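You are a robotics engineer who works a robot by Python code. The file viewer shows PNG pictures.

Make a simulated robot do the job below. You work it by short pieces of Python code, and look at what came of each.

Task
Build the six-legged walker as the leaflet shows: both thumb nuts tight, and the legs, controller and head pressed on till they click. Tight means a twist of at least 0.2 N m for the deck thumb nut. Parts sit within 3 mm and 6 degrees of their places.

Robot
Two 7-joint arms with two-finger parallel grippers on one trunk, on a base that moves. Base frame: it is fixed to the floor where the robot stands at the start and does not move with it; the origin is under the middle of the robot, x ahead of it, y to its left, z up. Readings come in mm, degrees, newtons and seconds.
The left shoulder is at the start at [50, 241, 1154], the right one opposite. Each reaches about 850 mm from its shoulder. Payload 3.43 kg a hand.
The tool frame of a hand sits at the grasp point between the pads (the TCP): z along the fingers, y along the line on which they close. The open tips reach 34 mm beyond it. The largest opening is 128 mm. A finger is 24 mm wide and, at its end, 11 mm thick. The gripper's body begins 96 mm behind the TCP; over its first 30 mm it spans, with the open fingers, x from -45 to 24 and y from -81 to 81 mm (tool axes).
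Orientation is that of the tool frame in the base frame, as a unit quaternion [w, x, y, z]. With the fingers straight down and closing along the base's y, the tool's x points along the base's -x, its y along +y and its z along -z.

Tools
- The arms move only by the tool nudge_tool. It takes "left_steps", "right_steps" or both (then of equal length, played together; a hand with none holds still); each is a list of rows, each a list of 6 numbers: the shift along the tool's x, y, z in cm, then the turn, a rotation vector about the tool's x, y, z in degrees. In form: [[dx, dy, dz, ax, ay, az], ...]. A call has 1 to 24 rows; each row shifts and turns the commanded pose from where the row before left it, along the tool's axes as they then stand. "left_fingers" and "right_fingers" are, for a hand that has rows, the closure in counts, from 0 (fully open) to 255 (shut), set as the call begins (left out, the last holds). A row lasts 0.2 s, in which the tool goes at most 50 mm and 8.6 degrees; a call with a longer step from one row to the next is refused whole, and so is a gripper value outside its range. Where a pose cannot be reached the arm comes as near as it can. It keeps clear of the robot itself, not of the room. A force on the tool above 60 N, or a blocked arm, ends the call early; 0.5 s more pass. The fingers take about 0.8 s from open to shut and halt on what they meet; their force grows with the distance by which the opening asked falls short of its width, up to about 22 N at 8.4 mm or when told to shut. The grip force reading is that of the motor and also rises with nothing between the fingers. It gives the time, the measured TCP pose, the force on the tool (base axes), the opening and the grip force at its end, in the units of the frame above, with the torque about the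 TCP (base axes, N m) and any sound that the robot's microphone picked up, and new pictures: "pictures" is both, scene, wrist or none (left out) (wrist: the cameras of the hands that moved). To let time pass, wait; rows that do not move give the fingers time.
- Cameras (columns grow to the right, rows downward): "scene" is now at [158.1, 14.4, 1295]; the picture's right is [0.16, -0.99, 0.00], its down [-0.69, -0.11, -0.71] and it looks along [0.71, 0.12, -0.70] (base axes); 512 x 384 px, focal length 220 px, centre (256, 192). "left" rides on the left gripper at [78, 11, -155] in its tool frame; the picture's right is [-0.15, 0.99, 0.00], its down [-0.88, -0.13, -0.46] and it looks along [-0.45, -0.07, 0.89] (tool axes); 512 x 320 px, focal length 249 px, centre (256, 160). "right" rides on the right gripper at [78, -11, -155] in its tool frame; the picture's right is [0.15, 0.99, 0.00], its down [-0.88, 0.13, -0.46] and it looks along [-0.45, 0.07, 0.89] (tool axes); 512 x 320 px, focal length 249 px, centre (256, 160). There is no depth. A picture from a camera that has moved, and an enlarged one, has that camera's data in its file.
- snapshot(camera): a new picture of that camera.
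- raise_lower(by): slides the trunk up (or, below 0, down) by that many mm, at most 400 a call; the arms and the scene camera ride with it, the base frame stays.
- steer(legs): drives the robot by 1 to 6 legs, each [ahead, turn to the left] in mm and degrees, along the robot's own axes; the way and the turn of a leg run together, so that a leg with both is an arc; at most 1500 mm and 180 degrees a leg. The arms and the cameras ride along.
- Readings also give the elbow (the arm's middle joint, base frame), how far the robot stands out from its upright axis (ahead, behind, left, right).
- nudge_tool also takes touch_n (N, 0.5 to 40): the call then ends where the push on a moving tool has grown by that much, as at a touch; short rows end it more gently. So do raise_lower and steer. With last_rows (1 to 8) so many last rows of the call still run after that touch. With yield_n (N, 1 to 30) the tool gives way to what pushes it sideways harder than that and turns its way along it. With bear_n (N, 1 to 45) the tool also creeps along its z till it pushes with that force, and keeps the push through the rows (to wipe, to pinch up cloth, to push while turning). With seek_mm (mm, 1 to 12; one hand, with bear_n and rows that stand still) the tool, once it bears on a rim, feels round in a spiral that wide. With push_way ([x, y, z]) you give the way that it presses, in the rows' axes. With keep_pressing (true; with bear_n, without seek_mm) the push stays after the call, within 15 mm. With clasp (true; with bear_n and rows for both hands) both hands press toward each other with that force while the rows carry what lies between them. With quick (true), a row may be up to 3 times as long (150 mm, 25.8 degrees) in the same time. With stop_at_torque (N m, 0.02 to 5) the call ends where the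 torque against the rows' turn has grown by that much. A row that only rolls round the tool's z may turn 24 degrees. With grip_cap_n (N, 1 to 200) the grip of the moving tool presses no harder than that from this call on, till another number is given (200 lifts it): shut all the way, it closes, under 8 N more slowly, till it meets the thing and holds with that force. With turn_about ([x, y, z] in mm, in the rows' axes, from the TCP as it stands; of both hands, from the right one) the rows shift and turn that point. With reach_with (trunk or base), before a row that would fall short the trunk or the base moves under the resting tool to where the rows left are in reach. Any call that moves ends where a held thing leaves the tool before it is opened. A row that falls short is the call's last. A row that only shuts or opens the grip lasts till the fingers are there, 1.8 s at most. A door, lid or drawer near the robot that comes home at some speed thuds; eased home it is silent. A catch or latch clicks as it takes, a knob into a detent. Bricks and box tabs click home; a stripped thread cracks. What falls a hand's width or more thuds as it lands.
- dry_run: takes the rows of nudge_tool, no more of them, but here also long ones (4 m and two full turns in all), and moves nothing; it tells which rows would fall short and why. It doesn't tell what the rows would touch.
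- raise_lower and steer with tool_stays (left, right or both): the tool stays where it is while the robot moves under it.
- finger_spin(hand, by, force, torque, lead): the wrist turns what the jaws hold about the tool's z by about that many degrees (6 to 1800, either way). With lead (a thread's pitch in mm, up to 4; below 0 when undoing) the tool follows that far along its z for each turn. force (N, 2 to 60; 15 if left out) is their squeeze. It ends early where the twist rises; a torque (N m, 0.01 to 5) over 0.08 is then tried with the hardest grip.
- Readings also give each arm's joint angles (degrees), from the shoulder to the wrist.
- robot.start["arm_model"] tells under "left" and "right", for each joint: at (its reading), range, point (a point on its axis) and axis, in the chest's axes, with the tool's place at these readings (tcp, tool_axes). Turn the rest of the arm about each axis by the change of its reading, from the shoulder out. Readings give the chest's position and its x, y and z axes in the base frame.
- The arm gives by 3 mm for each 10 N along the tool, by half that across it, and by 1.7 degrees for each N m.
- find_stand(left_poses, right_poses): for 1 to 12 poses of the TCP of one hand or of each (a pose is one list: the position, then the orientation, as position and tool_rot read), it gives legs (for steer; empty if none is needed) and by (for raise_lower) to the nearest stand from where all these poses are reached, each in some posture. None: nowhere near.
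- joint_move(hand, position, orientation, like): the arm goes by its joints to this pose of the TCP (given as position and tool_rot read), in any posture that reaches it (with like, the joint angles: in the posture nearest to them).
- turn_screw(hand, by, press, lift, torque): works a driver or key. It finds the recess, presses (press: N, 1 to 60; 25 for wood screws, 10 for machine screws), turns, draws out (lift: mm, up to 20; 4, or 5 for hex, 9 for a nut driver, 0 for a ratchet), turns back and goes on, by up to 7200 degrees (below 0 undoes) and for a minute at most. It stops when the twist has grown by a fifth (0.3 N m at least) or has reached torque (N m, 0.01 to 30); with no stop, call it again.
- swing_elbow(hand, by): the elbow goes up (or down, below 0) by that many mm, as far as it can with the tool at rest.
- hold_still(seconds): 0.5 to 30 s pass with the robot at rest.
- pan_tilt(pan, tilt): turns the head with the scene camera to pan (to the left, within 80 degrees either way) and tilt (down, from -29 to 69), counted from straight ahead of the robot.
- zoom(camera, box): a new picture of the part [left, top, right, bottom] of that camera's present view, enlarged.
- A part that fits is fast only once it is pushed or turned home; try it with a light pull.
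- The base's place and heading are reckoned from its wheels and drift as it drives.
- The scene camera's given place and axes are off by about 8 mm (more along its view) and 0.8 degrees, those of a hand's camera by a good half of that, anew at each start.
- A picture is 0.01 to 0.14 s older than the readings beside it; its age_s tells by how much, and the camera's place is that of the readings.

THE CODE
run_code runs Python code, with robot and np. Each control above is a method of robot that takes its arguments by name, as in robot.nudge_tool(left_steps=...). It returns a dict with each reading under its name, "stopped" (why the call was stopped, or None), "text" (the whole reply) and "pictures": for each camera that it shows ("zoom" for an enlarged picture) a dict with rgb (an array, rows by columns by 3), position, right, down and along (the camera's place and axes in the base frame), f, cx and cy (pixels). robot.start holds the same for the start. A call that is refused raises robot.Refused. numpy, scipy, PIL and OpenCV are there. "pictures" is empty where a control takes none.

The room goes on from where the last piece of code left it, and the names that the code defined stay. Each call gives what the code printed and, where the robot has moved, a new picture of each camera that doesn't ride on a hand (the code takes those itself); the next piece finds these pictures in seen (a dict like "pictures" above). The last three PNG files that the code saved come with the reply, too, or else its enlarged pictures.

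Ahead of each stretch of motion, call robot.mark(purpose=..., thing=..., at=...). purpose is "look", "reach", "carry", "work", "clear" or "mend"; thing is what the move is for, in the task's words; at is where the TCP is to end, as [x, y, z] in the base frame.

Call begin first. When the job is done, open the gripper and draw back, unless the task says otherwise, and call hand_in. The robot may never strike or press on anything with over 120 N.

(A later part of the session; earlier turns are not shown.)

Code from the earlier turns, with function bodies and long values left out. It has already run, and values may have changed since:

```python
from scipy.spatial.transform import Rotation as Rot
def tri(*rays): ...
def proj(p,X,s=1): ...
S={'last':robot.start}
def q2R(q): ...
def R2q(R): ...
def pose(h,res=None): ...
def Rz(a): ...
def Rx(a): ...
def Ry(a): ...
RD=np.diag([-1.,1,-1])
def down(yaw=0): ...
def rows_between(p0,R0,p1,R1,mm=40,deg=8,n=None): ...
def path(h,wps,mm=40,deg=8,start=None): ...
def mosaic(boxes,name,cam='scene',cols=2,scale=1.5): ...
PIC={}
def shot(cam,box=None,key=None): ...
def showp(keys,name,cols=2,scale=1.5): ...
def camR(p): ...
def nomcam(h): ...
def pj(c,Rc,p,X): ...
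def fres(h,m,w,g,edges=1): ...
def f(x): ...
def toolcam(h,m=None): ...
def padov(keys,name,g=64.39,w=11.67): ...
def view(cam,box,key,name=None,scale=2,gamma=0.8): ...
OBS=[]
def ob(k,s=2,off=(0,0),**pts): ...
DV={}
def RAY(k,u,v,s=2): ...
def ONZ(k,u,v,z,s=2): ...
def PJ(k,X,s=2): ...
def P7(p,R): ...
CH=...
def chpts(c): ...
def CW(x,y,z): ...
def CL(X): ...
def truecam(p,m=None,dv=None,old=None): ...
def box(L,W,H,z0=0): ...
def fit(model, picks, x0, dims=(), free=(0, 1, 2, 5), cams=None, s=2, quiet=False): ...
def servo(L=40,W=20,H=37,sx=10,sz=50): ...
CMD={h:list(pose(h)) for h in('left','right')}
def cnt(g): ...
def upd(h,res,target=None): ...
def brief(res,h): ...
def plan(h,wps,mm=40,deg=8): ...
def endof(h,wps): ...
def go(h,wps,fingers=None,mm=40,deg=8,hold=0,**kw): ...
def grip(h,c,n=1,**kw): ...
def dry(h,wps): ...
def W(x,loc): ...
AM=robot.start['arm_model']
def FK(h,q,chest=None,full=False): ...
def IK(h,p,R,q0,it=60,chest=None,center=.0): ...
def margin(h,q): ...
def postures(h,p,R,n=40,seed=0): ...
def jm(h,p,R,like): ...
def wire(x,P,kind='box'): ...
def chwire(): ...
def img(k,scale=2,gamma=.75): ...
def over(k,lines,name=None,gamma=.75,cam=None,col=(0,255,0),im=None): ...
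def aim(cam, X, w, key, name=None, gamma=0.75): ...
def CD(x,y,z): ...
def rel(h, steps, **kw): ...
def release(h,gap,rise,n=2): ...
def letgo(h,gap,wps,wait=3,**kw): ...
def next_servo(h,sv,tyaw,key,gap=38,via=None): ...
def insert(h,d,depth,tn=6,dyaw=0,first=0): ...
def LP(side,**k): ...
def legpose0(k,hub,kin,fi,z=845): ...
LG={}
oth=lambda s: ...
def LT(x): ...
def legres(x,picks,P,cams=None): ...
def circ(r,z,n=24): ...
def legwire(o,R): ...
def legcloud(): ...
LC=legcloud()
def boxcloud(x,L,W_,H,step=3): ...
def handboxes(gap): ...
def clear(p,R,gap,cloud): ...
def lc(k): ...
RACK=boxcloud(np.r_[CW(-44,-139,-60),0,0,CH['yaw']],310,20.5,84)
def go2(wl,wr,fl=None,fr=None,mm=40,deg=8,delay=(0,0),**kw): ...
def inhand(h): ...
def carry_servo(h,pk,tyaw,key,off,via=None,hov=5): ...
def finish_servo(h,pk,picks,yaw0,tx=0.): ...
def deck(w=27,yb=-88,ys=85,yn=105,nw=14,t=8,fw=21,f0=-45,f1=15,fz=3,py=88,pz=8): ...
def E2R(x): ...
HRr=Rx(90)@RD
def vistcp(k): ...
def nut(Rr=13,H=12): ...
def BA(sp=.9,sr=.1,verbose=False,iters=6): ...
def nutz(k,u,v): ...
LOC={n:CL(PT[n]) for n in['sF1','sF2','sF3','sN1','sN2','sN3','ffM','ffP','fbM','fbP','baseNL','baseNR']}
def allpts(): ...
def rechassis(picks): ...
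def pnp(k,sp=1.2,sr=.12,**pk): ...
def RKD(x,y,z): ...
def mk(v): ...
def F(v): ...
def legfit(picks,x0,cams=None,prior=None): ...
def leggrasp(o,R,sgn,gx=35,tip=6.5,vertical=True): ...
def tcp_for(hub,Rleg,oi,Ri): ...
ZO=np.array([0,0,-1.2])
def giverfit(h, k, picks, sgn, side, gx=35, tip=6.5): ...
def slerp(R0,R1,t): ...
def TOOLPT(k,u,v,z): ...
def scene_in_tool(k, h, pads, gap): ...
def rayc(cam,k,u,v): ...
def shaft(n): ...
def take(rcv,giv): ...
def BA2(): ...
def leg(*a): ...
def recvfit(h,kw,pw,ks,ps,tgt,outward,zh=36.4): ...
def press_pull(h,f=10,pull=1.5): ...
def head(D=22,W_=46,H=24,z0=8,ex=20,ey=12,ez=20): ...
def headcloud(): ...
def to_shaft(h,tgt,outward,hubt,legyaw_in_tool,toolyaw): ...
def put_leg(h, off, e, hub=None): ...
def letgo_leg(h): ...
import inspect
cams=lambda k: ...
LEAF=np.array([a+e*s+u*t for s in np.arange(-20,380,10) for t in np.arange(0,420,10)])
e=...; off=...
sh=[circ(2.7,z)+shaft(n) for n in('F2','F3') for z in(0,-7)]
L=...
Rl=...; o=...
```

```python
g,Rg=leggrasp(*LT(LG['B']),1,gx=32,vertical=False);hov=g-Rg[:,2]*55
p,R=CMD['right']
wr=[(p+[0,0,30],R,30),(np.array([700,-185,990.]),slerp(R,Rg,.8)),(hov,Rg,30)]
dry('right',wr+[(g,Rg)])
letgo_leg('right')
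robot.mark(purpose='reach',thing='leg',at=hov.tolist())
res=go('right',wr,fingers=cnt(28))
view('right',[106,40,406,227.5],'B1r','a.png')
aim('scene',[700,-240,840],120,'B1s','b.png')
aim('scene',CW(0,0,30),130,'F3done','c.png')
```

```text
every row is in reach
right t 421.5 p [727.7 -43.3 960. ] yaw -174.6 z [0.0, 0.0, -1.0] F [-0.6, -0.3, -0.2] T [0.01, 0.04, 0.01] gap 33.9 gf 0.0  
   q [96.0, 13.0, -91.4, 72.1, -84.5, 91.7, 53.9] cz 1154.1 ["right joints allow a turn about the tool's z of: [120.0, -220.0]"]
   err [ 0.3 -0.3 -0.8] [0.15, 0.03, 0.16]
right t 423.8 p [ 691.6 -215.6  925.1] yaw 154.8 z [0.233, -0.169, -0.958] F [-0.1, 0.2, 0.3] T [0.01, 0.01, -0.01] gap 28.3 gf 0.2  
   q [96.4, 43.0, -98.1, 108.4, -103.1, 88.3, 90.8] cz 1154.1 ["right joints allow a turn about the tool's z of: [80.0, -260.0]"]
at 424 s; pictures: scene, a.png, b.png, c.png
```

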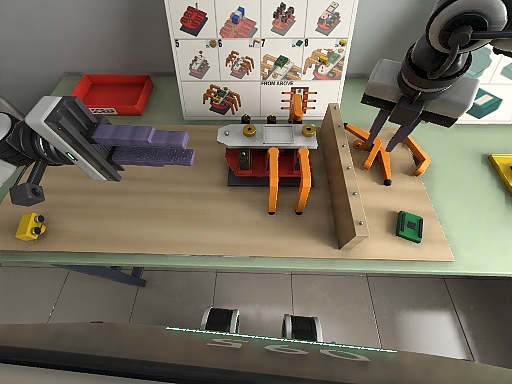

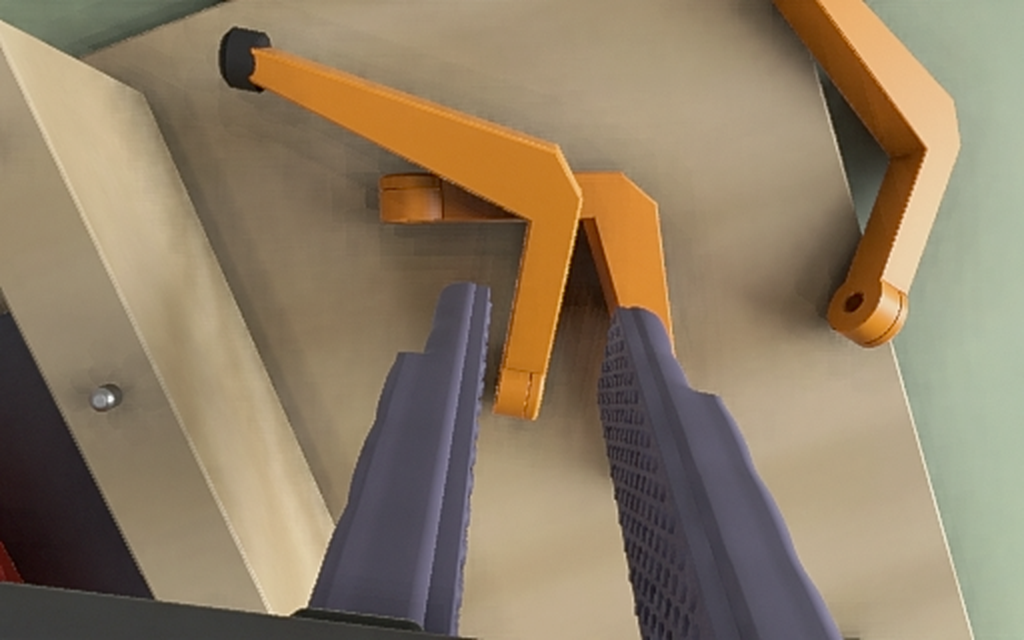

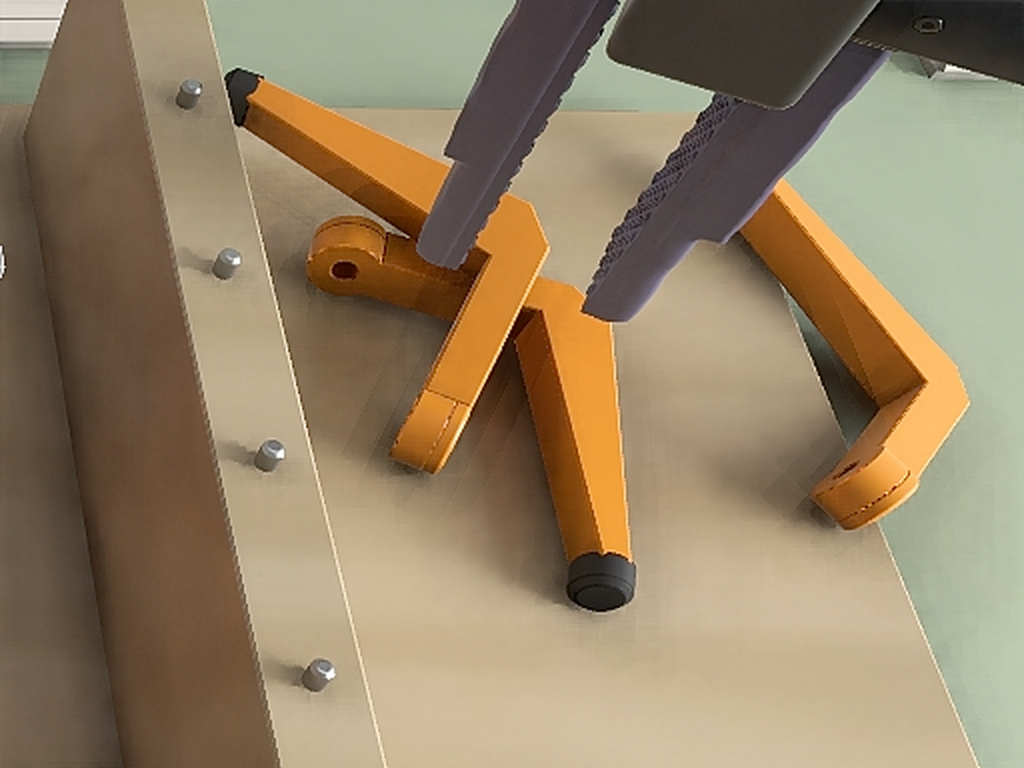

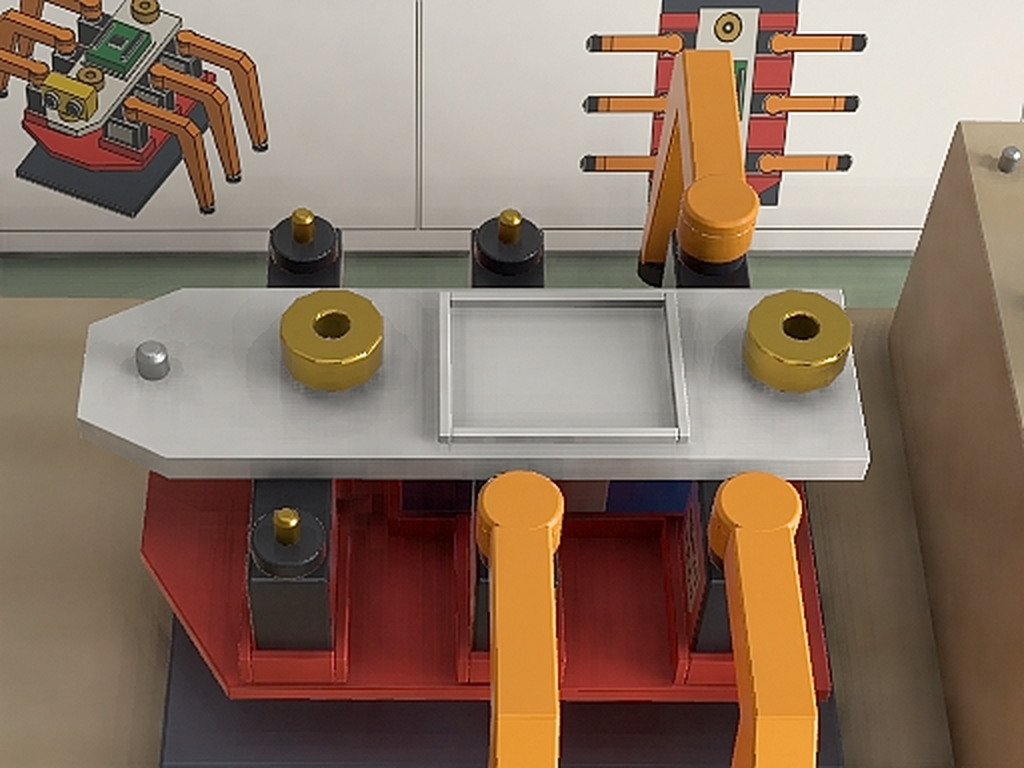

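```python
print(PIC['RS1']['view'],PIC['B1s']['view'],DV.get(PIC['RS1']['view']))
PK={'B':{'B1r':LP('L',kin=(528,220),ko1=(580,205),ko2=(555,153),jl=(505,369),ju=(545,374),fo=(251,49),fi=(250,80)),'RS1':LP('L',kin=(489,257),ko1=(549,247),ko2=(530,204),jl=(426,390),ju=(470,404),fo=(259,80),fi=(249,98))},
'C':{'B1r':LP('R',ko1=(623,174),ko2=(657,204),kin=(594,219)),'RS1':LP('R',ko1=(576,287),ko2=(610,321),kin=(541,312),kinL=(514,340),hole=(344,270),fo=(628,557),fi=(604,555),ju=(385,234),jl=(381,261))},
'A':{'B1r':LP('L',kin=(924,149),ko1=(960,143),ko2=(954,101),kinR=(890,157),hole=(854,301),jl=(881,279),ju=(907,294)),'RS1':LP('L',kin=(925,381),ko1=(969,403),ko2=(957,367),kinR=(877,408),hole=(849,470),jl=(884,447),ju=(915,478),fo=(756,153),fi=(742,163),fiR=(712,188))}}
LGold=dict(LG)
for k in 'BCA':LG[k]=legfit(PK[k],LG[k]);print(k,'low',lc(k)[:,2].min())
L=[]
for k in 'ABC':L+=legwire(*LT(LG[k]))
over('B1r',L,'a.png');over('RS1',L,'b.png')
o,Rl=LT(LG['B'])
for gx in(30,32,35):
  for tip in(4.5,6.5):
    for gap in(22,28):
        g,Rg=leggrasp(o,Rl,1,gx=gx,tip=tip,vertical=False);print(gx,tip,gap,g,{j:clear(g,Rg,gap,lc(j)) for j in 'BC'},'tipz %.1f'%min((g+Rg@np.array([a,b,34]))[2] for a in(-12,12) for b in(-24.7,24.7)))
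```

```text
('scene', (np.float64(343.9), np.float64(6.0), np.float64(1272.8))) ('scene', (np.float64(343.8), np.float64(6.0), np.float64(1273.0))) None
leg [ 683.3 -207.9  841.6] [[0.868, -0.427, 0.255], [-0.201, 0.167, 0.965], [-0.455, -0.889, 0.059]] [4, 1, 3, -6, 4, 0, -1, 0, 1, 2, 5, 2, 4, 3, -2, -2, -2, -1, -1, -1, -4, -3, -1, 1, -1, -3, -2, -1]
B low 832.0852932197922
leg [ 735.3 -198.8  842.2] [[-0.266, -0.962, -0.057], [0.007, 0.057, -0.998], [0.964, -0.266, -0.008]] [1, 0, 2, 1, 2, 0, -2, 0, 0, 0, -2, -2, 0, 1, -2, 0, 3, 4, -2, -3, 1, -3, 0, 2]
C low 831.0752342040948
leg [ 674.5 -318.8  844.1] [[0.726, -0.637, -0.261], [0.027, -0.352, 0.936], [-0.688, -0.686, -0.238]] [4, -1, 2, 1, 1, -1, 3, 1, 3, 1, 1, -2, 2, 1, 0, 1, -2, 1, -4, 0, 1, 2, -3, 0, -5, -3, 0, 2, -2, -2, 4, -4, -7, 2]
A low 819.1601647652834
30 4.5 22 [ 700.6 -221.1  878. ] {'B': 4.0, 'C': 1.2} tipz 840.7
30 4.5 28 [ 700.6 -221.1  878. ] {'B': 7.0, 'C': 0.0} tipz 840.7
30 6.5 22 [ 701.  -221.5  876.1] {'B': 4.0, 'C': -0.4} tipz 838.8
30 6.5 28 [ 701.  -221.5  876.1] {'B': 7.0, 'C': -1.2} tipz 838.8
32 4.5 22 [ 702.4 -222.   878.6] {'B': 3.9, 'C': 1.2} tipz 841.2
32 4.5 28 [ 702.4 -222.   878.6] {'B': 6.9, 'C': 0.0} tipz 841.2
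32 6.5 22 [ 702.8 -222.3  876.6] {'B': 3.9, 'C': -0.4} tipz 839.3
32 6.5 28 [ 702.8 -222.3  876.6] {'B': 6.9, 'C': -1.2} tipz 839.3
35 4.5 22 [ 705.  -223.3  879.3] {'B': 3.8, 'C': -0.0} tipz 842.0
35 4.5 28 [ 705.  -223.3  879.3] {'B': 5.9, 'C': -0.3} tipz 842.0
35 6.5 22 [ 705.4 -223.6  877.4] {'B': 3.8, 'C': -1.1} tipz 840.1
35 6.5 28 [ 705.4 -223.6  877.4] {'B': 5.9, 'C': -1.5} tipz 840.1
at 424 s; pictures: a.png, b.png
```

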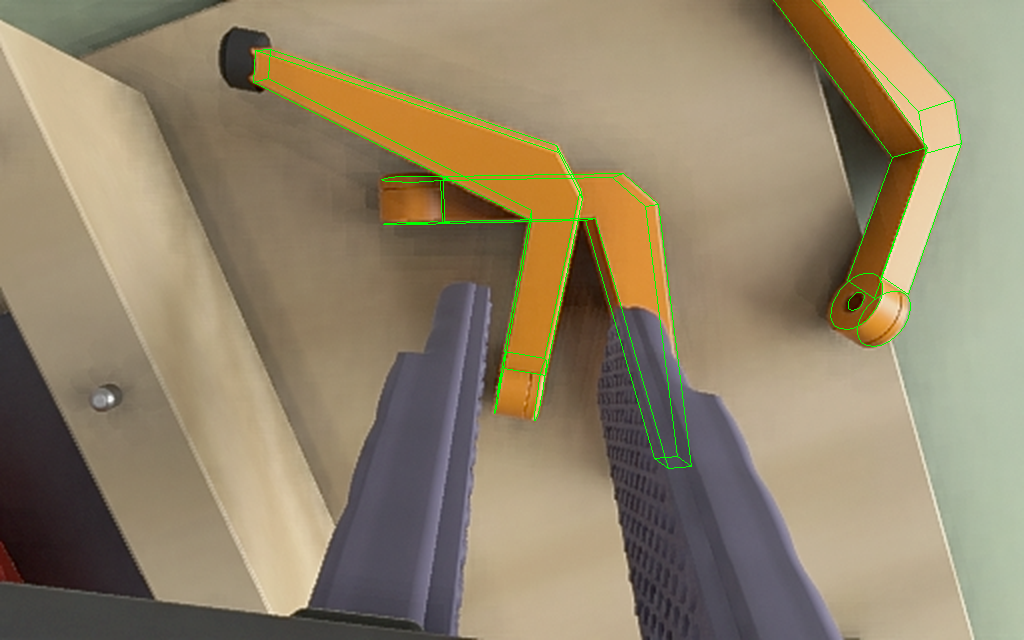

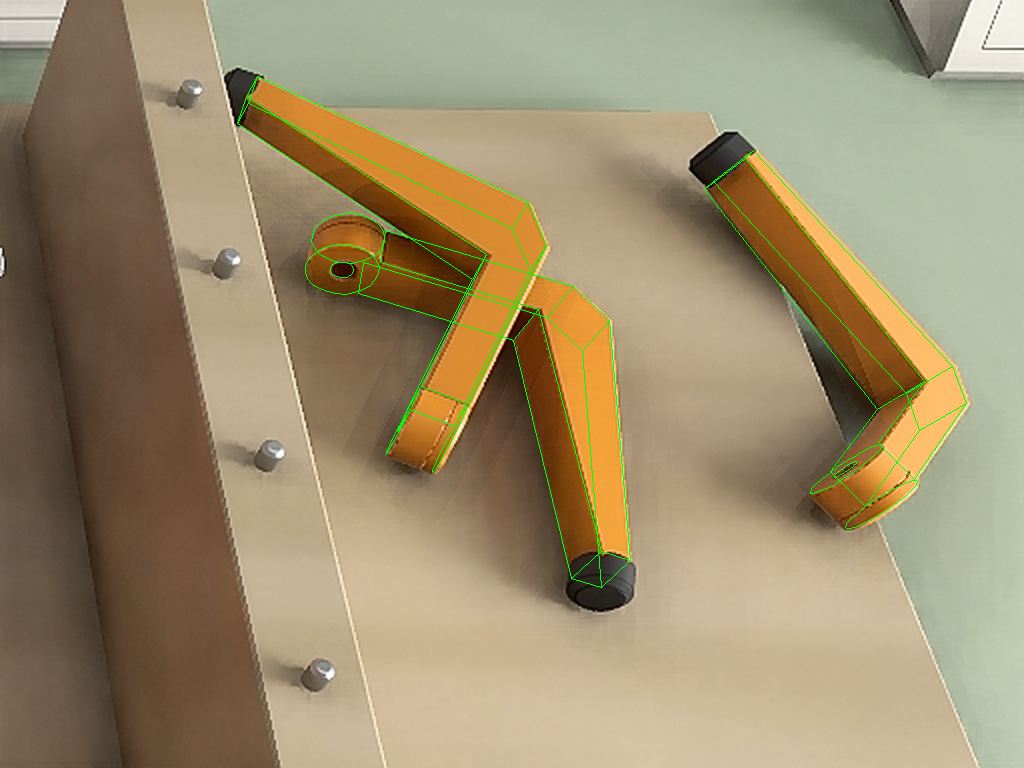

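```python
g,Rg=leggrasp(o,Rl,1,gx=33,tip=3.2,vertical=False);print({j:clear(g,Rg,22,lc(j)) for j in 'BC'})
robot.mark(purpose='reach',thing='leg',at=(g+ZO).tolist())
res=go('right',[(g+ZO-Rg[:,2]*18,Rg,14),(g+ZO,Rg,6)],fingers=cnt(22),touch_n=4)
view('right',[156,60,356,185],'B2r','a.png')
aim('scene',g+Rg[:,2]*30,70,'B2s','b.png')
```

```text
{'B': 3.8, 'C': 1.4}
   err [-0.6  0.  -1.1] [-0.15, -0.07, -0.3]
right t 426.2 p [ 702.4 -222.2  877.8] yaw 152.6 z [0.202, -0.171, -0.964] F [-0.1, 0.1, 0.4] T [-0.03, -0.01, -0.02] gap 21.8 gf 0.0  
   q [91.5, 41.7, -101.0, 103.4, -106.3, 83.4, 91.0] cz 1156.0 ["right joints allow a turn about the tool's z of: [80.0, -260.0]"]
at 426 s; pictures: scene, a.png, b.png
```

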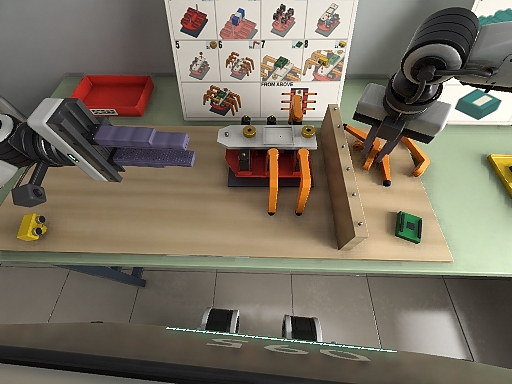

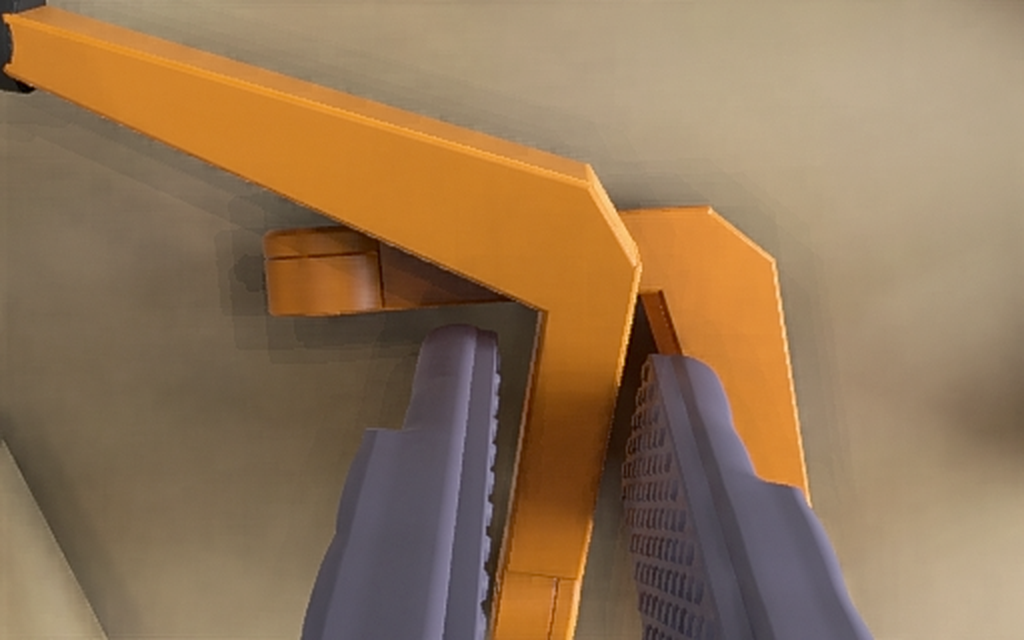

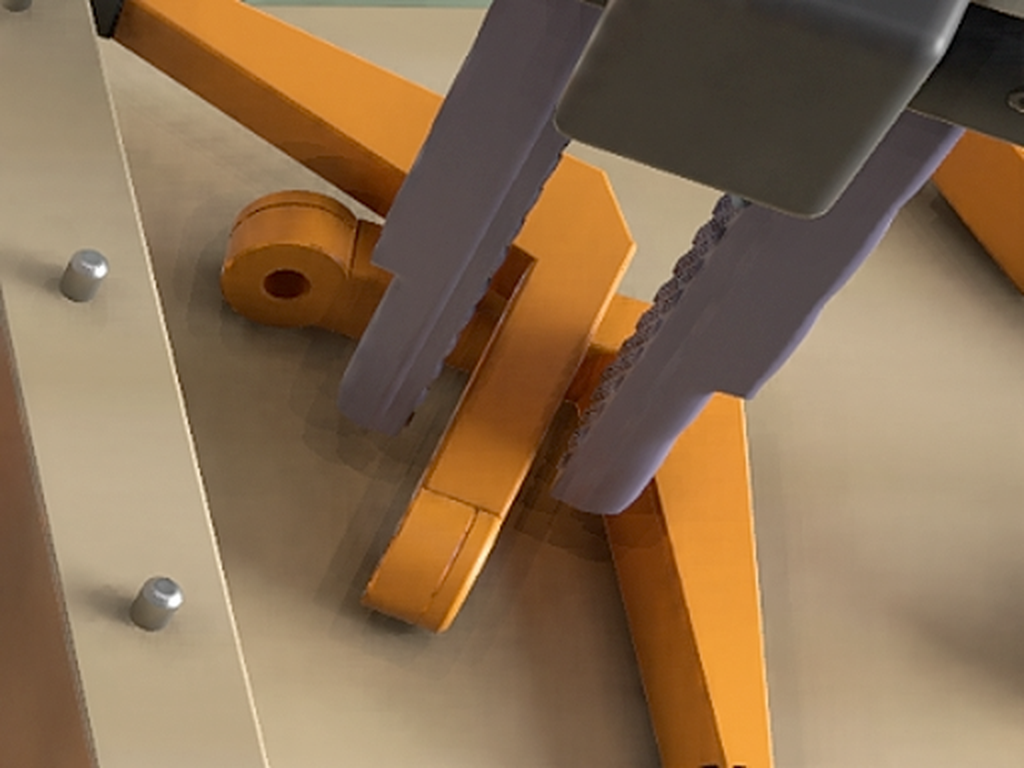

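```python
cs=scene_in_tool('B2s','right',{(-1,-1):(395,434),(-1,1):(553,494)},21.8)
x0=np.r_[(o-g)@Rg,Rot.from_matrix(Rg.T@Rl).as_rotvec()];print(x0)
x=legfit({'B2r':LP('L',kin=(547,311),ko1=(639,266),ko2=(588,183),jl=(505,572),ju=(580,579),fo=(10,17),fi=(8,66)),'B2s':LP('L',kin=(537,258),ko1=(635,245),ko2=(604,170),jl=(425,488),ju=(500,517))},x0,cams=lambda k:cs if k=='B2s' else toolcam('right'))
oi,Ri=LT(x);print('femur mid in tool',oi+Ri@[33,0,6.2])
if 28<(oi+Ri@[33,0,6.2])[2]<33:
    res=grip('right',255)
    view('right',[156,60,356,185],'B3r','a.png')
    aim('scene',g+Rg[:,2]*30,70,'B3s','b.png')
```

```text
scene shift [-0.5 -0.3  0.6] [7.0, 3.0, -7.0, -3.0]
[-33.   -6.   30.8  -1.6   0.    0. ]
leg [-31.8  -5.6  30.7] [[1.0, -0.005, -0.007], [-0.007, -0.006, -1.0], [0.005, 1.0, -0.006]] [-2, -1, 1, 0, 3, 0, -2, -2, 0, 1, -2, -1, 2, 8, -3, 2, 1, -1, 1, 1, -3, -1, 3, 0]
femur mid in tool [ 1.2  0.5 30.4]
right t 427.0 p [ 702.8 -221.3  879.2] yaw 152.6 z [0.204, -0.171, -0.964] F [-0.8, 0.6, 1.4] T [0.03, -0.04, 0.0] gap 12.0 gf 22.0  
   q [91.6, 41.7, -101.0, 103.4, -106.3, 83.5, 91.0] cz 1156.1 ["right joints allow a turn about the tool's z of: [80.0, -260.0]"]
at 427 s; pictures: scene, a.png, b.png
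```

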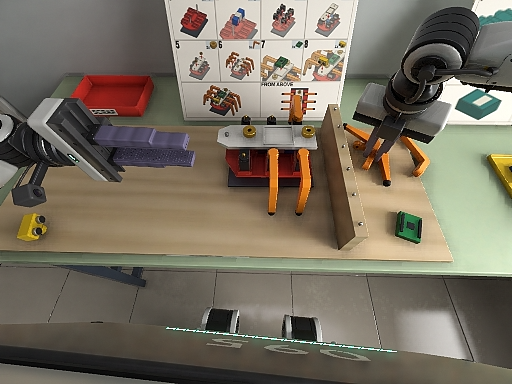

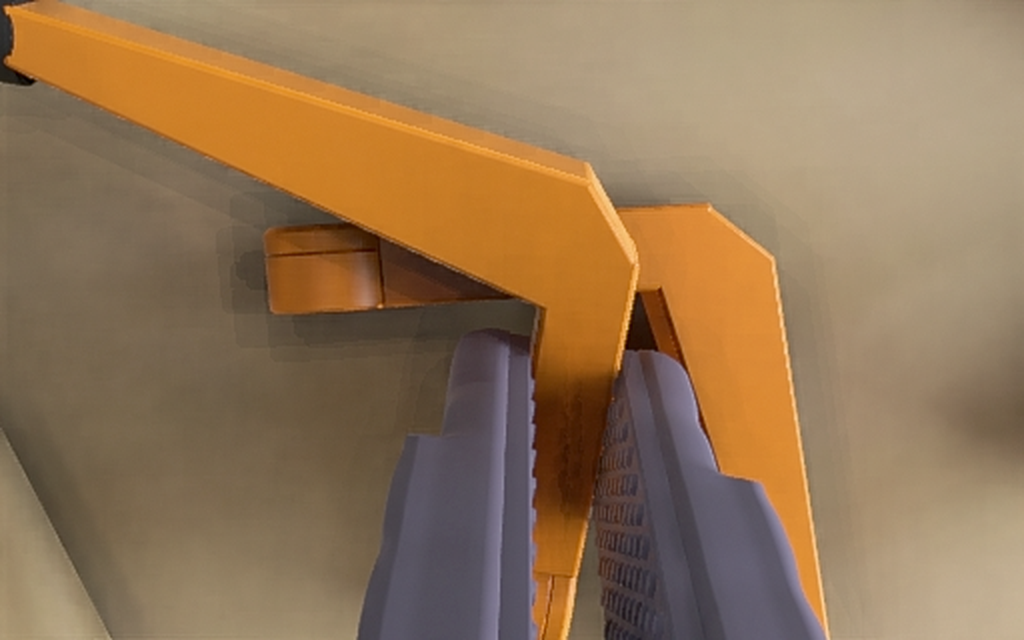

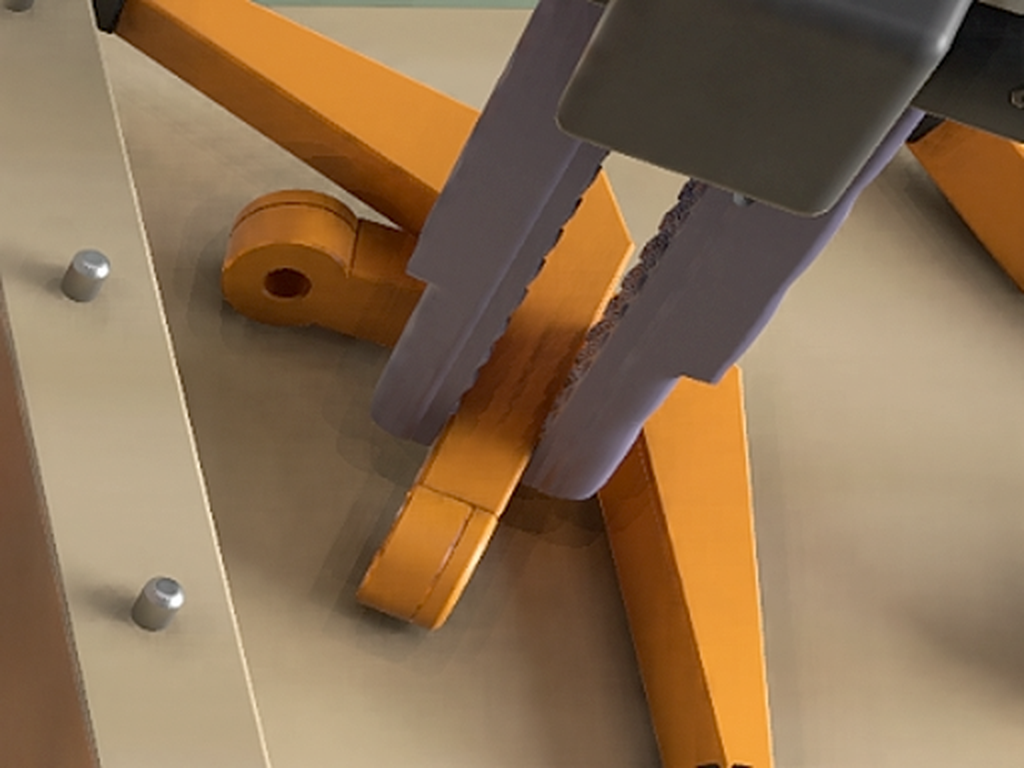

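```python
oi,Ri=giverfit('right','B3r',LP('L',kin=(544,306),ko1=(636,263),ko2=(587,180),ju=(574,576),fo=(8,9),fi=(7,60)),1,'L',gx=32,tip=3.4)
print(oi,Ri)
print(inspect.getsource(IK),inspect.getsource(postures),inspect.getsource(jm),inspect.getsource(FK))
HUB=np.array([590,-30,1050.])
hp_,hR=tcp_for(HUB,Rz(180),oi,Ri);print(hp_,hR)
print(S['last']['right_joint angles'],S['last']['left_joint angles'])
```

```text
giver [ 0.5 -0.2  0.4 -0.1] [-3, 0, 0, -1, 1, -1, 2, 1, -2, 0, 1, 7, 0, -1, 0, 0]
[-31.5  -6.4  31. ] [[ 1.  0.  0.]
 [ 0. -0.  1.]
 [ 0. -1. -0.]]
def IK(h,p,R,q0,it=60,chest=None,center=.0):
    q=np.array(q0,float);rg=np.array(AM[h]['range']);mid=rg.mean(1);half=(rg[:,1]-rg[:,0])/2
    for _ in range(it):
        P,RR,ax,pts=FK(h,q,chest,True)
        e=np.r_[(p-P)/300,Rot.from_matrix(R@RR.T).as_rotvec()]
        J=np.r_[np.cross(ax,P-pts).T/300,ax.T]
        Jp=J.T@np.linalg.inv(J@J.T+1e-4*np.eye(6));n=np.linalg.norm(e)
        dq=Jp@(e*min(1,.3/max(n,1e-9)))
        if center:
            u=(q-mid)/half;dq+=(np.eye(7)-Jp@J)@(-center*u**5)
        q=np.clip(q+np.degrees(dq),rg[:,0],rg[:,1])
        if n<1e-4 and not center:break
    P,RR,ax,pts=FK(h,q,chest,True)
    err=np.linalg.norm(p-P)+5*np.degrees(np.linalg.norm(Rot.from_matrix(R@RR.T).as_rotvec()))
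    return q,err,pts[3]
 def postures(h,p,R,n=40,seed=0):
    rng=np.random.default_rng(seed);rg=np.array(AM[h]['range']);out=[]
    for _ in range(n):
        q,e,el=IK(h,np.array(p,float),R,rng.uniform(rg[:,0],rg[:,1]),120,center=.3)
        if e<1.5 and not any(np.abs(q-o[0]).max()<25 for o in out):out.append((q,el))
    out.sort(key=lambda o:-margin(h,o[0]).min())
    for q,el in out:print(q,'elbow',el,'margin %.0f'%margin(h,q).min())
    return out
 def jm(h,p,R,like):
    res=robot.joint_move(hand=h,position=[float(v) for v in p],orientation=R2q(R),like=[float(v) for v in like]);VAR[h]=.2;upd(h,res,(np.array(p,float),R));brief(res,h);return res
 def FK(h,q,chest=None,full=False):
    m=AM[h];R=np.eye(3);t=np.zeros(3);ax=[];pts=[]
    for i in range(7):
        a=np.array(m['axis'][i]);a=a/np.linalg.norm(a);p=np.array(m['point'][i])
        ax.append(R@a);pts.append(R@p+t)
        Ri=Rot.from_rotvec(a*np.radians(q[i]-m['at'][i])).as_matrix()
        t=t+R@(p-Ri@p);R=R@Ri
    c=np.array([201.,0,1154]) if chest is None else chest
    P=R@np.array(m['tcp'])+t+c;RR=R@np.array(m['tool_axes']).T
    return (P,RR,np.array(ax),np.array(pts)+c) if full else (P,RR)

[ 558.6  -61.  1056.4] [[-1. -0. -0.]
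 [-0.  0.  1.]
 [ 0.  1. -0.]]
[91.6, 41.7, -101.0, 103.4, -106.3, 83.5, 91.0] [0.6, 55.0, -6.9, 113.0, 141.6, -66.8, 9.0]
at 427 s; pictures: none, as the robot has not moved
```

```python
def simpath(h,wps,q=None,n=8,show=True,cloud=None,gap=12,obst=None):
    q=np.array(q if q is not None else S['last'][h+'_joint angles'],float);p,R=CMD[h];mc=1e9;ml=1e9
    for w in wps:
        p1=np.array(w[0],float);R1=w[1] if w[1] is not None else R
        for t in np.linspace(0,1,n+1)[1:]:
            pp=p+(p1-p)*t;RR=slerp(R,R1,t);q,e,el=IK(h,pp,RR,q,30,center=.1)
            if obst is not None:
                mc=min(mc,clear(pp,RR,gap,obst))
                if cloud is not None:ml=min(ml,OT.query(cloud@RR.T+pp)[0].min())
        if show:print(h,np.round(q).tolist(),'err %.1f'%e,'elbow',np.round(el).tolist(),'margin %.0f'%margin(h,q).min(),'hand clr',mc,'load clr %.1f'%ml)
        p,R=p1,R1;mc=1e9;ml=1e9
    return q
from scipy.spatial import cKDTree
def placed(n):return LC@Rz(CH['yaw']+(0 if n[0]=='F' else 180)).T+shaft(n)-[0,0,6.8]
DECK=np.array([CW(x,y,z) for x in np.arange(-25,26,5) for y in np.arange(-82,111,6) for z in(34.3,49)])
def setobs(legs,loose):
    global OBS,OT
    OBS=np.vstack([RACK,DECK,LEAF]+[placed(n) for n in legs]+[lc(k) for k in loose]);OT=cKDTree(OBS)
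setobs(['N3','N2','F3'],'AC')
p,R=CMD['right'];LCt=LC@Ri.T+oi
yaw0=-207.4
wr=[(p+[0,0,25],R,20),(p+[-15,-10,120],down(-185)),(np.array([640,-205,1050.]),Rx(25)@down(-110)),(np.array([580,-140,1056.]),Rx(60)@down(-45)),(hp_,hR)]
simpath('right',wr,cloud=LCt,obst=OBS);dry('right',wr)
print(np.array(AM['right']['range']))
pl,Rl_=CMD['left']
wl=[(np.array([575,120,1090.]),Rx(-45)@down(0)),(HUB+[0,0,80],down(0))]
print(Rx(-90)@down(0),Rl_)
simpath('left',wl);dry('left',wl)
```

```text
right [96.0, 42.0, -102.0, 104.0, -103.0, 85.0, 90.0] err 0.0 elbow [494.0, -433.0, 1175.0] margin 30 hand clr 3.6 load clr 1.5
right [108.0, 45.0, -101.0, 94.0, -77.0, 91.0, 54.0] err 0.0 elbow [475.0, -445.0, 1223.0] margin 24 hand clr 35.8 load clr 13.3
right [102.0, 60.0, -86.0, 103.0, -63.0, 85.0, -23.0] err 0.0 elbow [421.0, -498.0, 1193.0] margin 30 hand clr 87.1 load clr 56.4
right [70.0, 74.0, -63.0, 119.0, -45.0, 59.0, -101.0] err 0.0 elbow [351.0, -534.0, 1126.0] margin 25 hand clr 101.8 load clr 86.8
right [12.0, 30.0, -6.0, 123.0, -67.0, 70.0, -142.0] err 0.0 elbow [325.0, -394.0, 894.0] margin 21 hand clr 60.2 load clr 52.3
every row is in reach
[[ -66.  170.]
 [ -23.  147.]
 [-147.  147.]
 [   2.  144.]
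 [-164.  164.]
 [-115.  115.]
 [-172.  172.]]
[[-1.  0.  0.]
 [ 0.  0. -1.]
 [ 0. -1. -0.]] [[-1.  0.  0.]
 [-0.  0. -1.]
 [-0. -1.  0.]]
left [66.0, 55.0, -39.0, 119.0, 115.0, -83.0, 64.0] err 0.0 elbow [427.0, 489.0, 1091.0] margin 25 hand clr 1000000000.0 load clr 1000000000.0
left [121.0, 7.0, -89.0, 83.0, 120.0, -98.0, 79.0] err 0.0 elbow [516.0, 257.0, 1315.0] margin 17 hand clr 1000000000.0 load clr 1000000000.0
every row is in reach
at 427 s; pictures: scene
```

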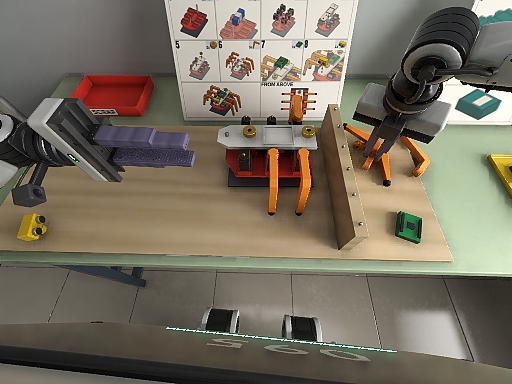

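```python
def rollout(h,rows):
    p,R=CMD[h];out=[]
    for r in rows:
        p=p+R@np.array(r[:3])*10;R=R@Rot.from_rotvec(np.radians(r[3:])).as_matrix();out.append((p,R))
    return out
def handcloud(gap):
    P=[]
    for b in handboxes(gap):
        ax=[np.linspace(lo,hi,max(2,int((hi-lo)/12)+1)) for lo,hi in b];P.append(np.stack(np.meshgrid(*ax),-1).reshape(-1,3))
    return np.vstack(P)
def pair(wl,wr,delay,cl,cr,gl):
    a=rollout('left',[[0]*6]*delay[0]+plan('left',wl));b=rollout('right',[[0]*6]*delay[1]+plan('right',wr));n=max(len(a),len(b))
    a+=[a[-1]]*(n-len(a));b+=[b[-1]]*(n-len(b));C=np.vstack([handcloud(12),cr]) if cr is not None else handcloud(28)
    d=[clear(pa,Ra,gl,C@Rb.T+pb) for (pa,Ra),(pb,Rb) in zip(a,b)]
    if cl is not None:d=[min(x,clear(pb,Rb,28,cl@Ra.T+pa)) for x,(pa,Ra),(pb,Rb) in zip(d,a,b)]
    print(n,'rows; hand-hand',np.round(d).astype(int).tolist());return min(d)
HUB=np.array([590,-30,1035.]);hp_,hR=tcp_for(HUB,Rz(180),oi,Ri)
wr=[(p+[0,0,25],R,13),(p+[-15,-10,120],down(-185)),(np.array([640,-205,1045.]),Rx(25)@down(-110)),(np.array([580,-140,1045.]),Rx(60)@down(-45)),(hp_,hR)]
wl=[(np.array([575,120,1085.]),Rx(-45)@down(0)),(HUB+[0,0,80],down(0))]
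nl,nr=len(plan('left',wl)),len(plan('right',wr));dl=(nr-nl+1,0);print(nl,nr)
simpath('right',wr,cloud=LCt,obst=OBS)
if pair(wl,wr,dl,None,LCt,34)>15:
    robot.mark(purpose='carry',thing='leg',at=hp_.tolist())
    res=go2(wl,wr,fl=cnt(34),delay=dl)
    print(res['right_elbow'] if 'right_elbow' in res else [k for k in res])
    view('left',[96,20,416,220],'HB1','a.png')
    aim('scene',HUB+[-20,0,-10],130,'HB1s','b.png')
    view('right',[106,40,406,227.5],'HB1r','c.png')
```

```text
12 33
right [96.0, 42.0, -102.0, 104.0, -103.0, 85.0, 90.0] err 0.0 elbow [494.0, -433.0, 1175.0] margin 30 hand clr 3.6 load clr 1.5
right [108.0, 45.0, -101.0, 94.0, -77.0, 91.0, 54.0] err 0.0 elbow [475.0, -445.0, 1223.0] margin 24 hand clr 35.8 load clr 13.3
right [102.0, 60.0, -86.0, 104.0, -63.0, 84.0, -24.0] err 0.0 elbow [421.0, -499.0, 1190.0] margin 31 hand clr 86.7 load clr 55.8
right [68.0, 74.0, -63.0, 119.0, -45.0, 59.0, -103.0] err 0.0 elbow [350.0, -534.0, 1123.0] margin 25 hand clr 93.0 load clr 78.1
right [10.0, 28.0, -6.0, 122.0, -68.0, 71.0, -144.0] err 0.0 elbow [317.0, -386.0, 887.0] margin 22 hand clr 45.3 load clr 43.1
34 rows; hand-hand [235, 237, 252, 264, 276, 288, 292, 282, 269, 258, 248, 240, 236, 234, 236, 242, 241, 241, 242, 243, 243, 238, 222, 208, 196, 185, 169, 154, 121, 89, 58, 32, 20, 21]
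   err [-0.8  0.7  0.8] [0.34, 0.34, -0.23]
left t 434.7 p [ 589.2  -29.3 1115.8] yaw -0.2 z [-0.006, 0.006, -1.0] F [0.7, 0.1, 1.0] T [-0.04, -0.02, -0.03] gap 33.9 gf 0.1  
   q [112.6, 6.1, -80.2, 84.8, 112.1, -103.8, 83.0] cz 1151.9 ["left joints allow a turn about the tool's z of: [250.0, -120.0]", "right joints allow a turn about the tool's z of: [360.0, -30.0]"]
   err [-1.5  0.3 -0.6] [-0.0, 0.24, -0.21]
right t 434.7 p [ 557.1  -60.7 1040.8] yaw -90.0 z [0.001, 1.0, -0.0] F [0.6, 1.0, -0.1] T [0.04, -0.01, 0.02] gap 12.0 gf 22.0  
   q [29.9, 61.7, -42.5, 122.3, -31.4, 42.0, -171.7] cz 1151.9 ["left joints allow a turn about the tool's z of: [250.0, -120.0]", "right joints allow a turn about the tool's z of: [360.0, -30.0]"]
[344.5, -508.4, 1024.5]
at 435 s; pictures: scene, a.png, b.png, c.png
```

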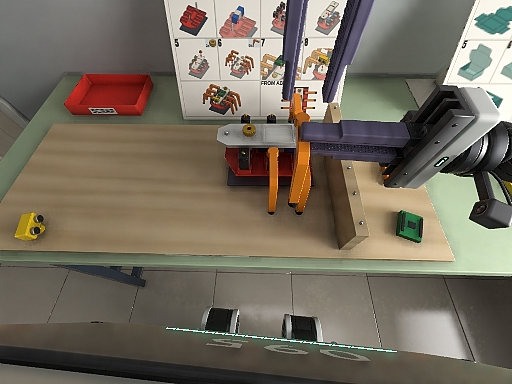

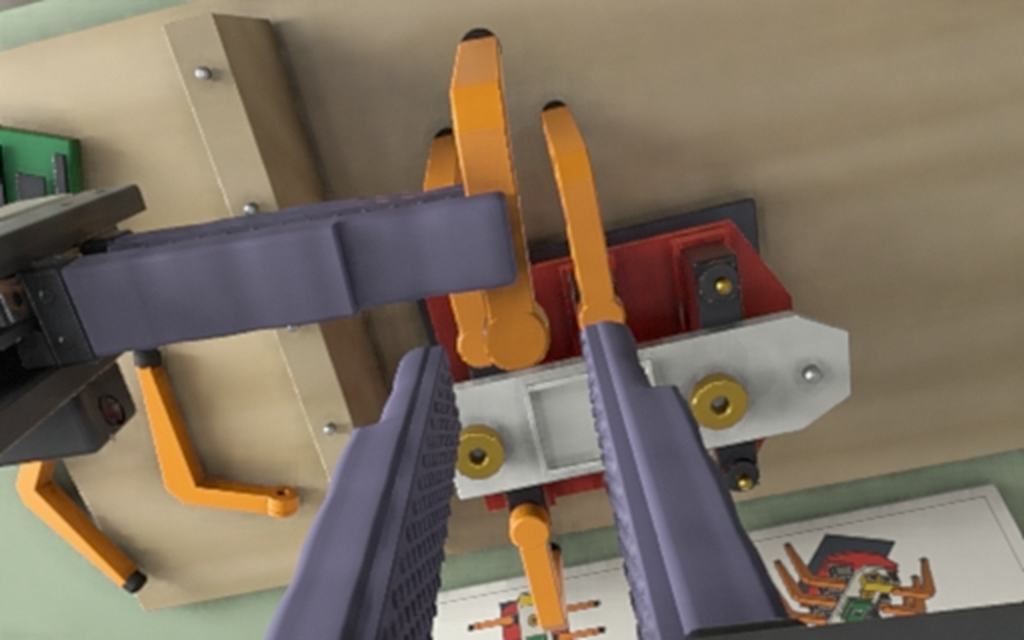

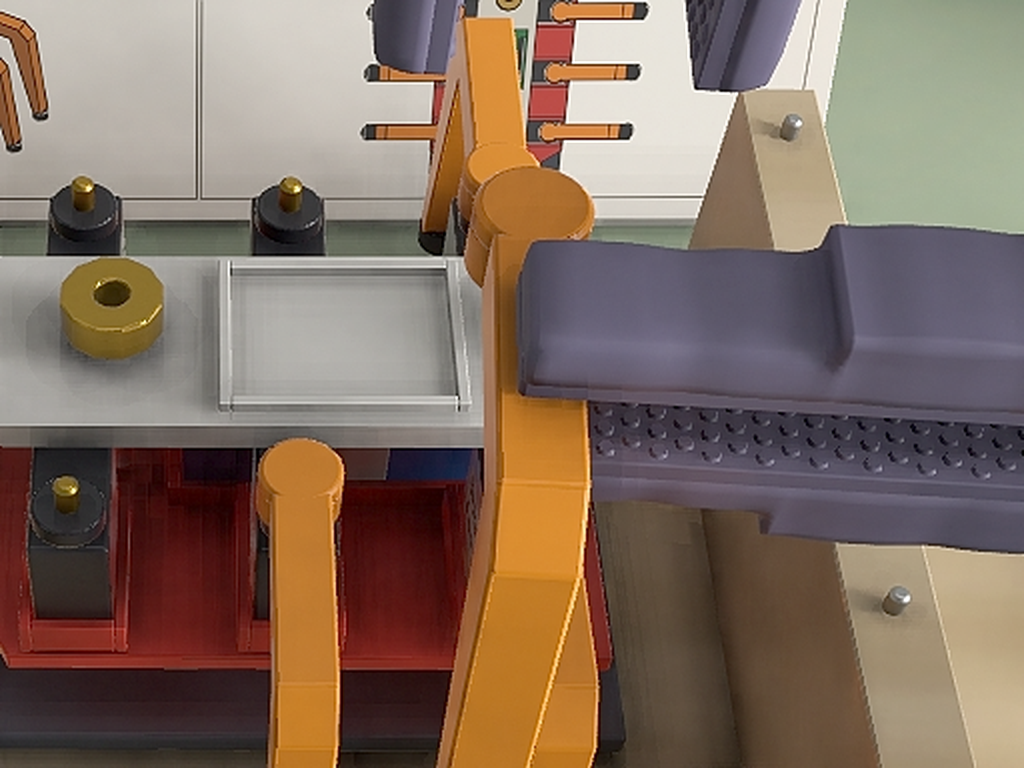

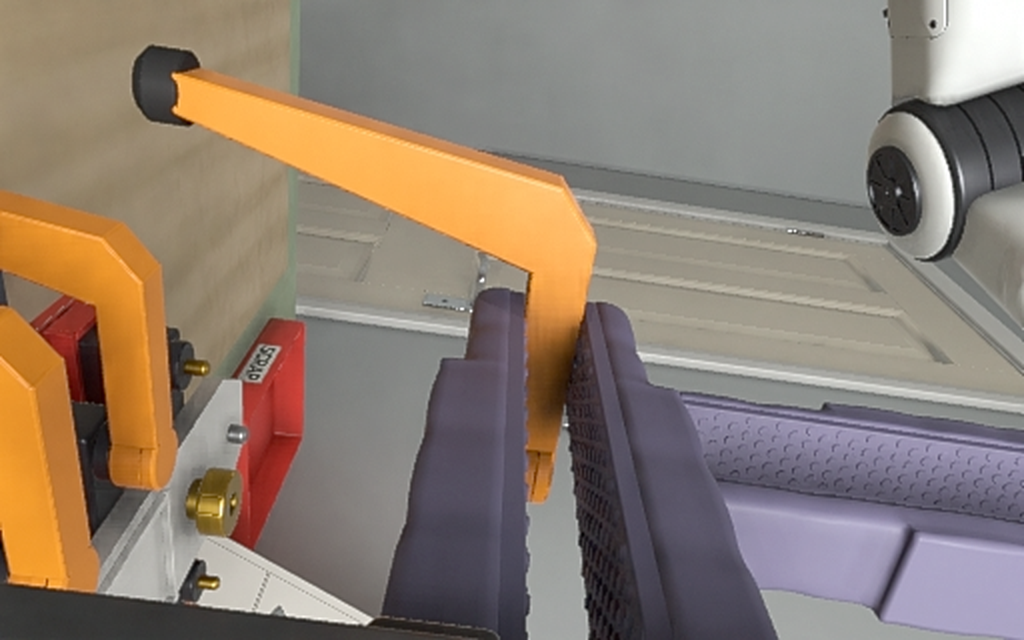

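```python
def tri2(rays):
    A=np.zeros((3,3));b=np.zeros(3)
    for c,d in rays:M=np.eye(3)-np.outer(d,d);A+=M;b+=M@c
    X=np.linalg.solve(A,b);print('pt',X,np.round([np.linalg.norm(np.cross(X-c,d)) for c,d in rays],2));return X
cs=scene_in_tool('HB1s','left',{(1,1):(440,73),(1,-1):(699,88)},33.9)
X=tri2([rayc(cs,'HB1s',536,203),rayc(toolcam('left'),'HB1',516,341)])
print(TOOLPT('HB1',516,341,68.6))
x0=np.r_[X+[0,0,12.4],Rot.from_matrix(Rx(180)).as_rotvec()]
x=legfit({'HB1':dict(hc=(516,341),ko1L=(454,137),ko1R=(505,130),ko2L=(452,90),ko2R=(503,83)),'HB1s':dict(hc=(536,203),ko1R=(499,483),ko1L=(589,487),ko2R=(493,574),ko2L=(580,579))},x0,cams=lambda k:cs if k=='HB1s' else toolcam('left'),prior=(np.array([2,2,2.]),np.array([2,2,5.])))
print(Rot.from_matrix(Rx(180).T@LT(x)[1]).as_euler('xyz',degrees=True))
```

```text
scene shift [-1.6  0.1 -0.3] [9.0, -0.0, -9.0, -1.0]
pt [-1.7 -1.4 67.9] [0.1 0.1]
[-1.9 -1.3 68.6]
leg [-2.2 -1.6 80.8] [[1.0, -0.008, 0.01], [-0.008, -1.0, -0.003], [0.01, 0.003, -1.0]] [-1, 1, 2, -1, 0, -3, -2, 2, -4, 0, 0, 0, 0, -1, 0, 0, -2, 0, 0, 0, -1, 0, 0, 0, 1, 0]
[0.2 0.6 0.5]
at 435 s; pictures: none, as the robot has not moved
```

```python
p,R=CMD['left'];hbv=np.array([-1.9,-1.5,80.5]);tg=p+R@(hbv-[0,0,36])
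dry('left',[(tg+[0,0,24],R),(tg,R)])
robot.mark(purpose='reach',thing='leg',at=tg.tolist())
res=go('left',[(tg+[0,0,25],R,20),(tg,R,13)])
view('left',[156,60,356,185],'HB2','a.png')
aim('scene',HUB+[-10,0,0],100,'HB2s','b.png')
```

```text
every row is in reach
   err [-0.7  0.2 -0.3] [-0.09, 0.26, -0.17]
left t 435.5 p [ 590.9  -31.1 1070.4] yaw -0.2 z [-0.006, 0.0, -1.0] F [-0.3, -0.5, -0.4] T [-0.04, 0.04, 0.02] gap 33.9 gf 0.1  
   q [108.6, 7.3, -83.6, 89.4, 108.8, -98.8, 84.2] cz 1154.3 ["left joints allow a turn about the tool's z of: [260.0, -120.0]"]
at 436 s; pictures: scene, a.png, b.png
```

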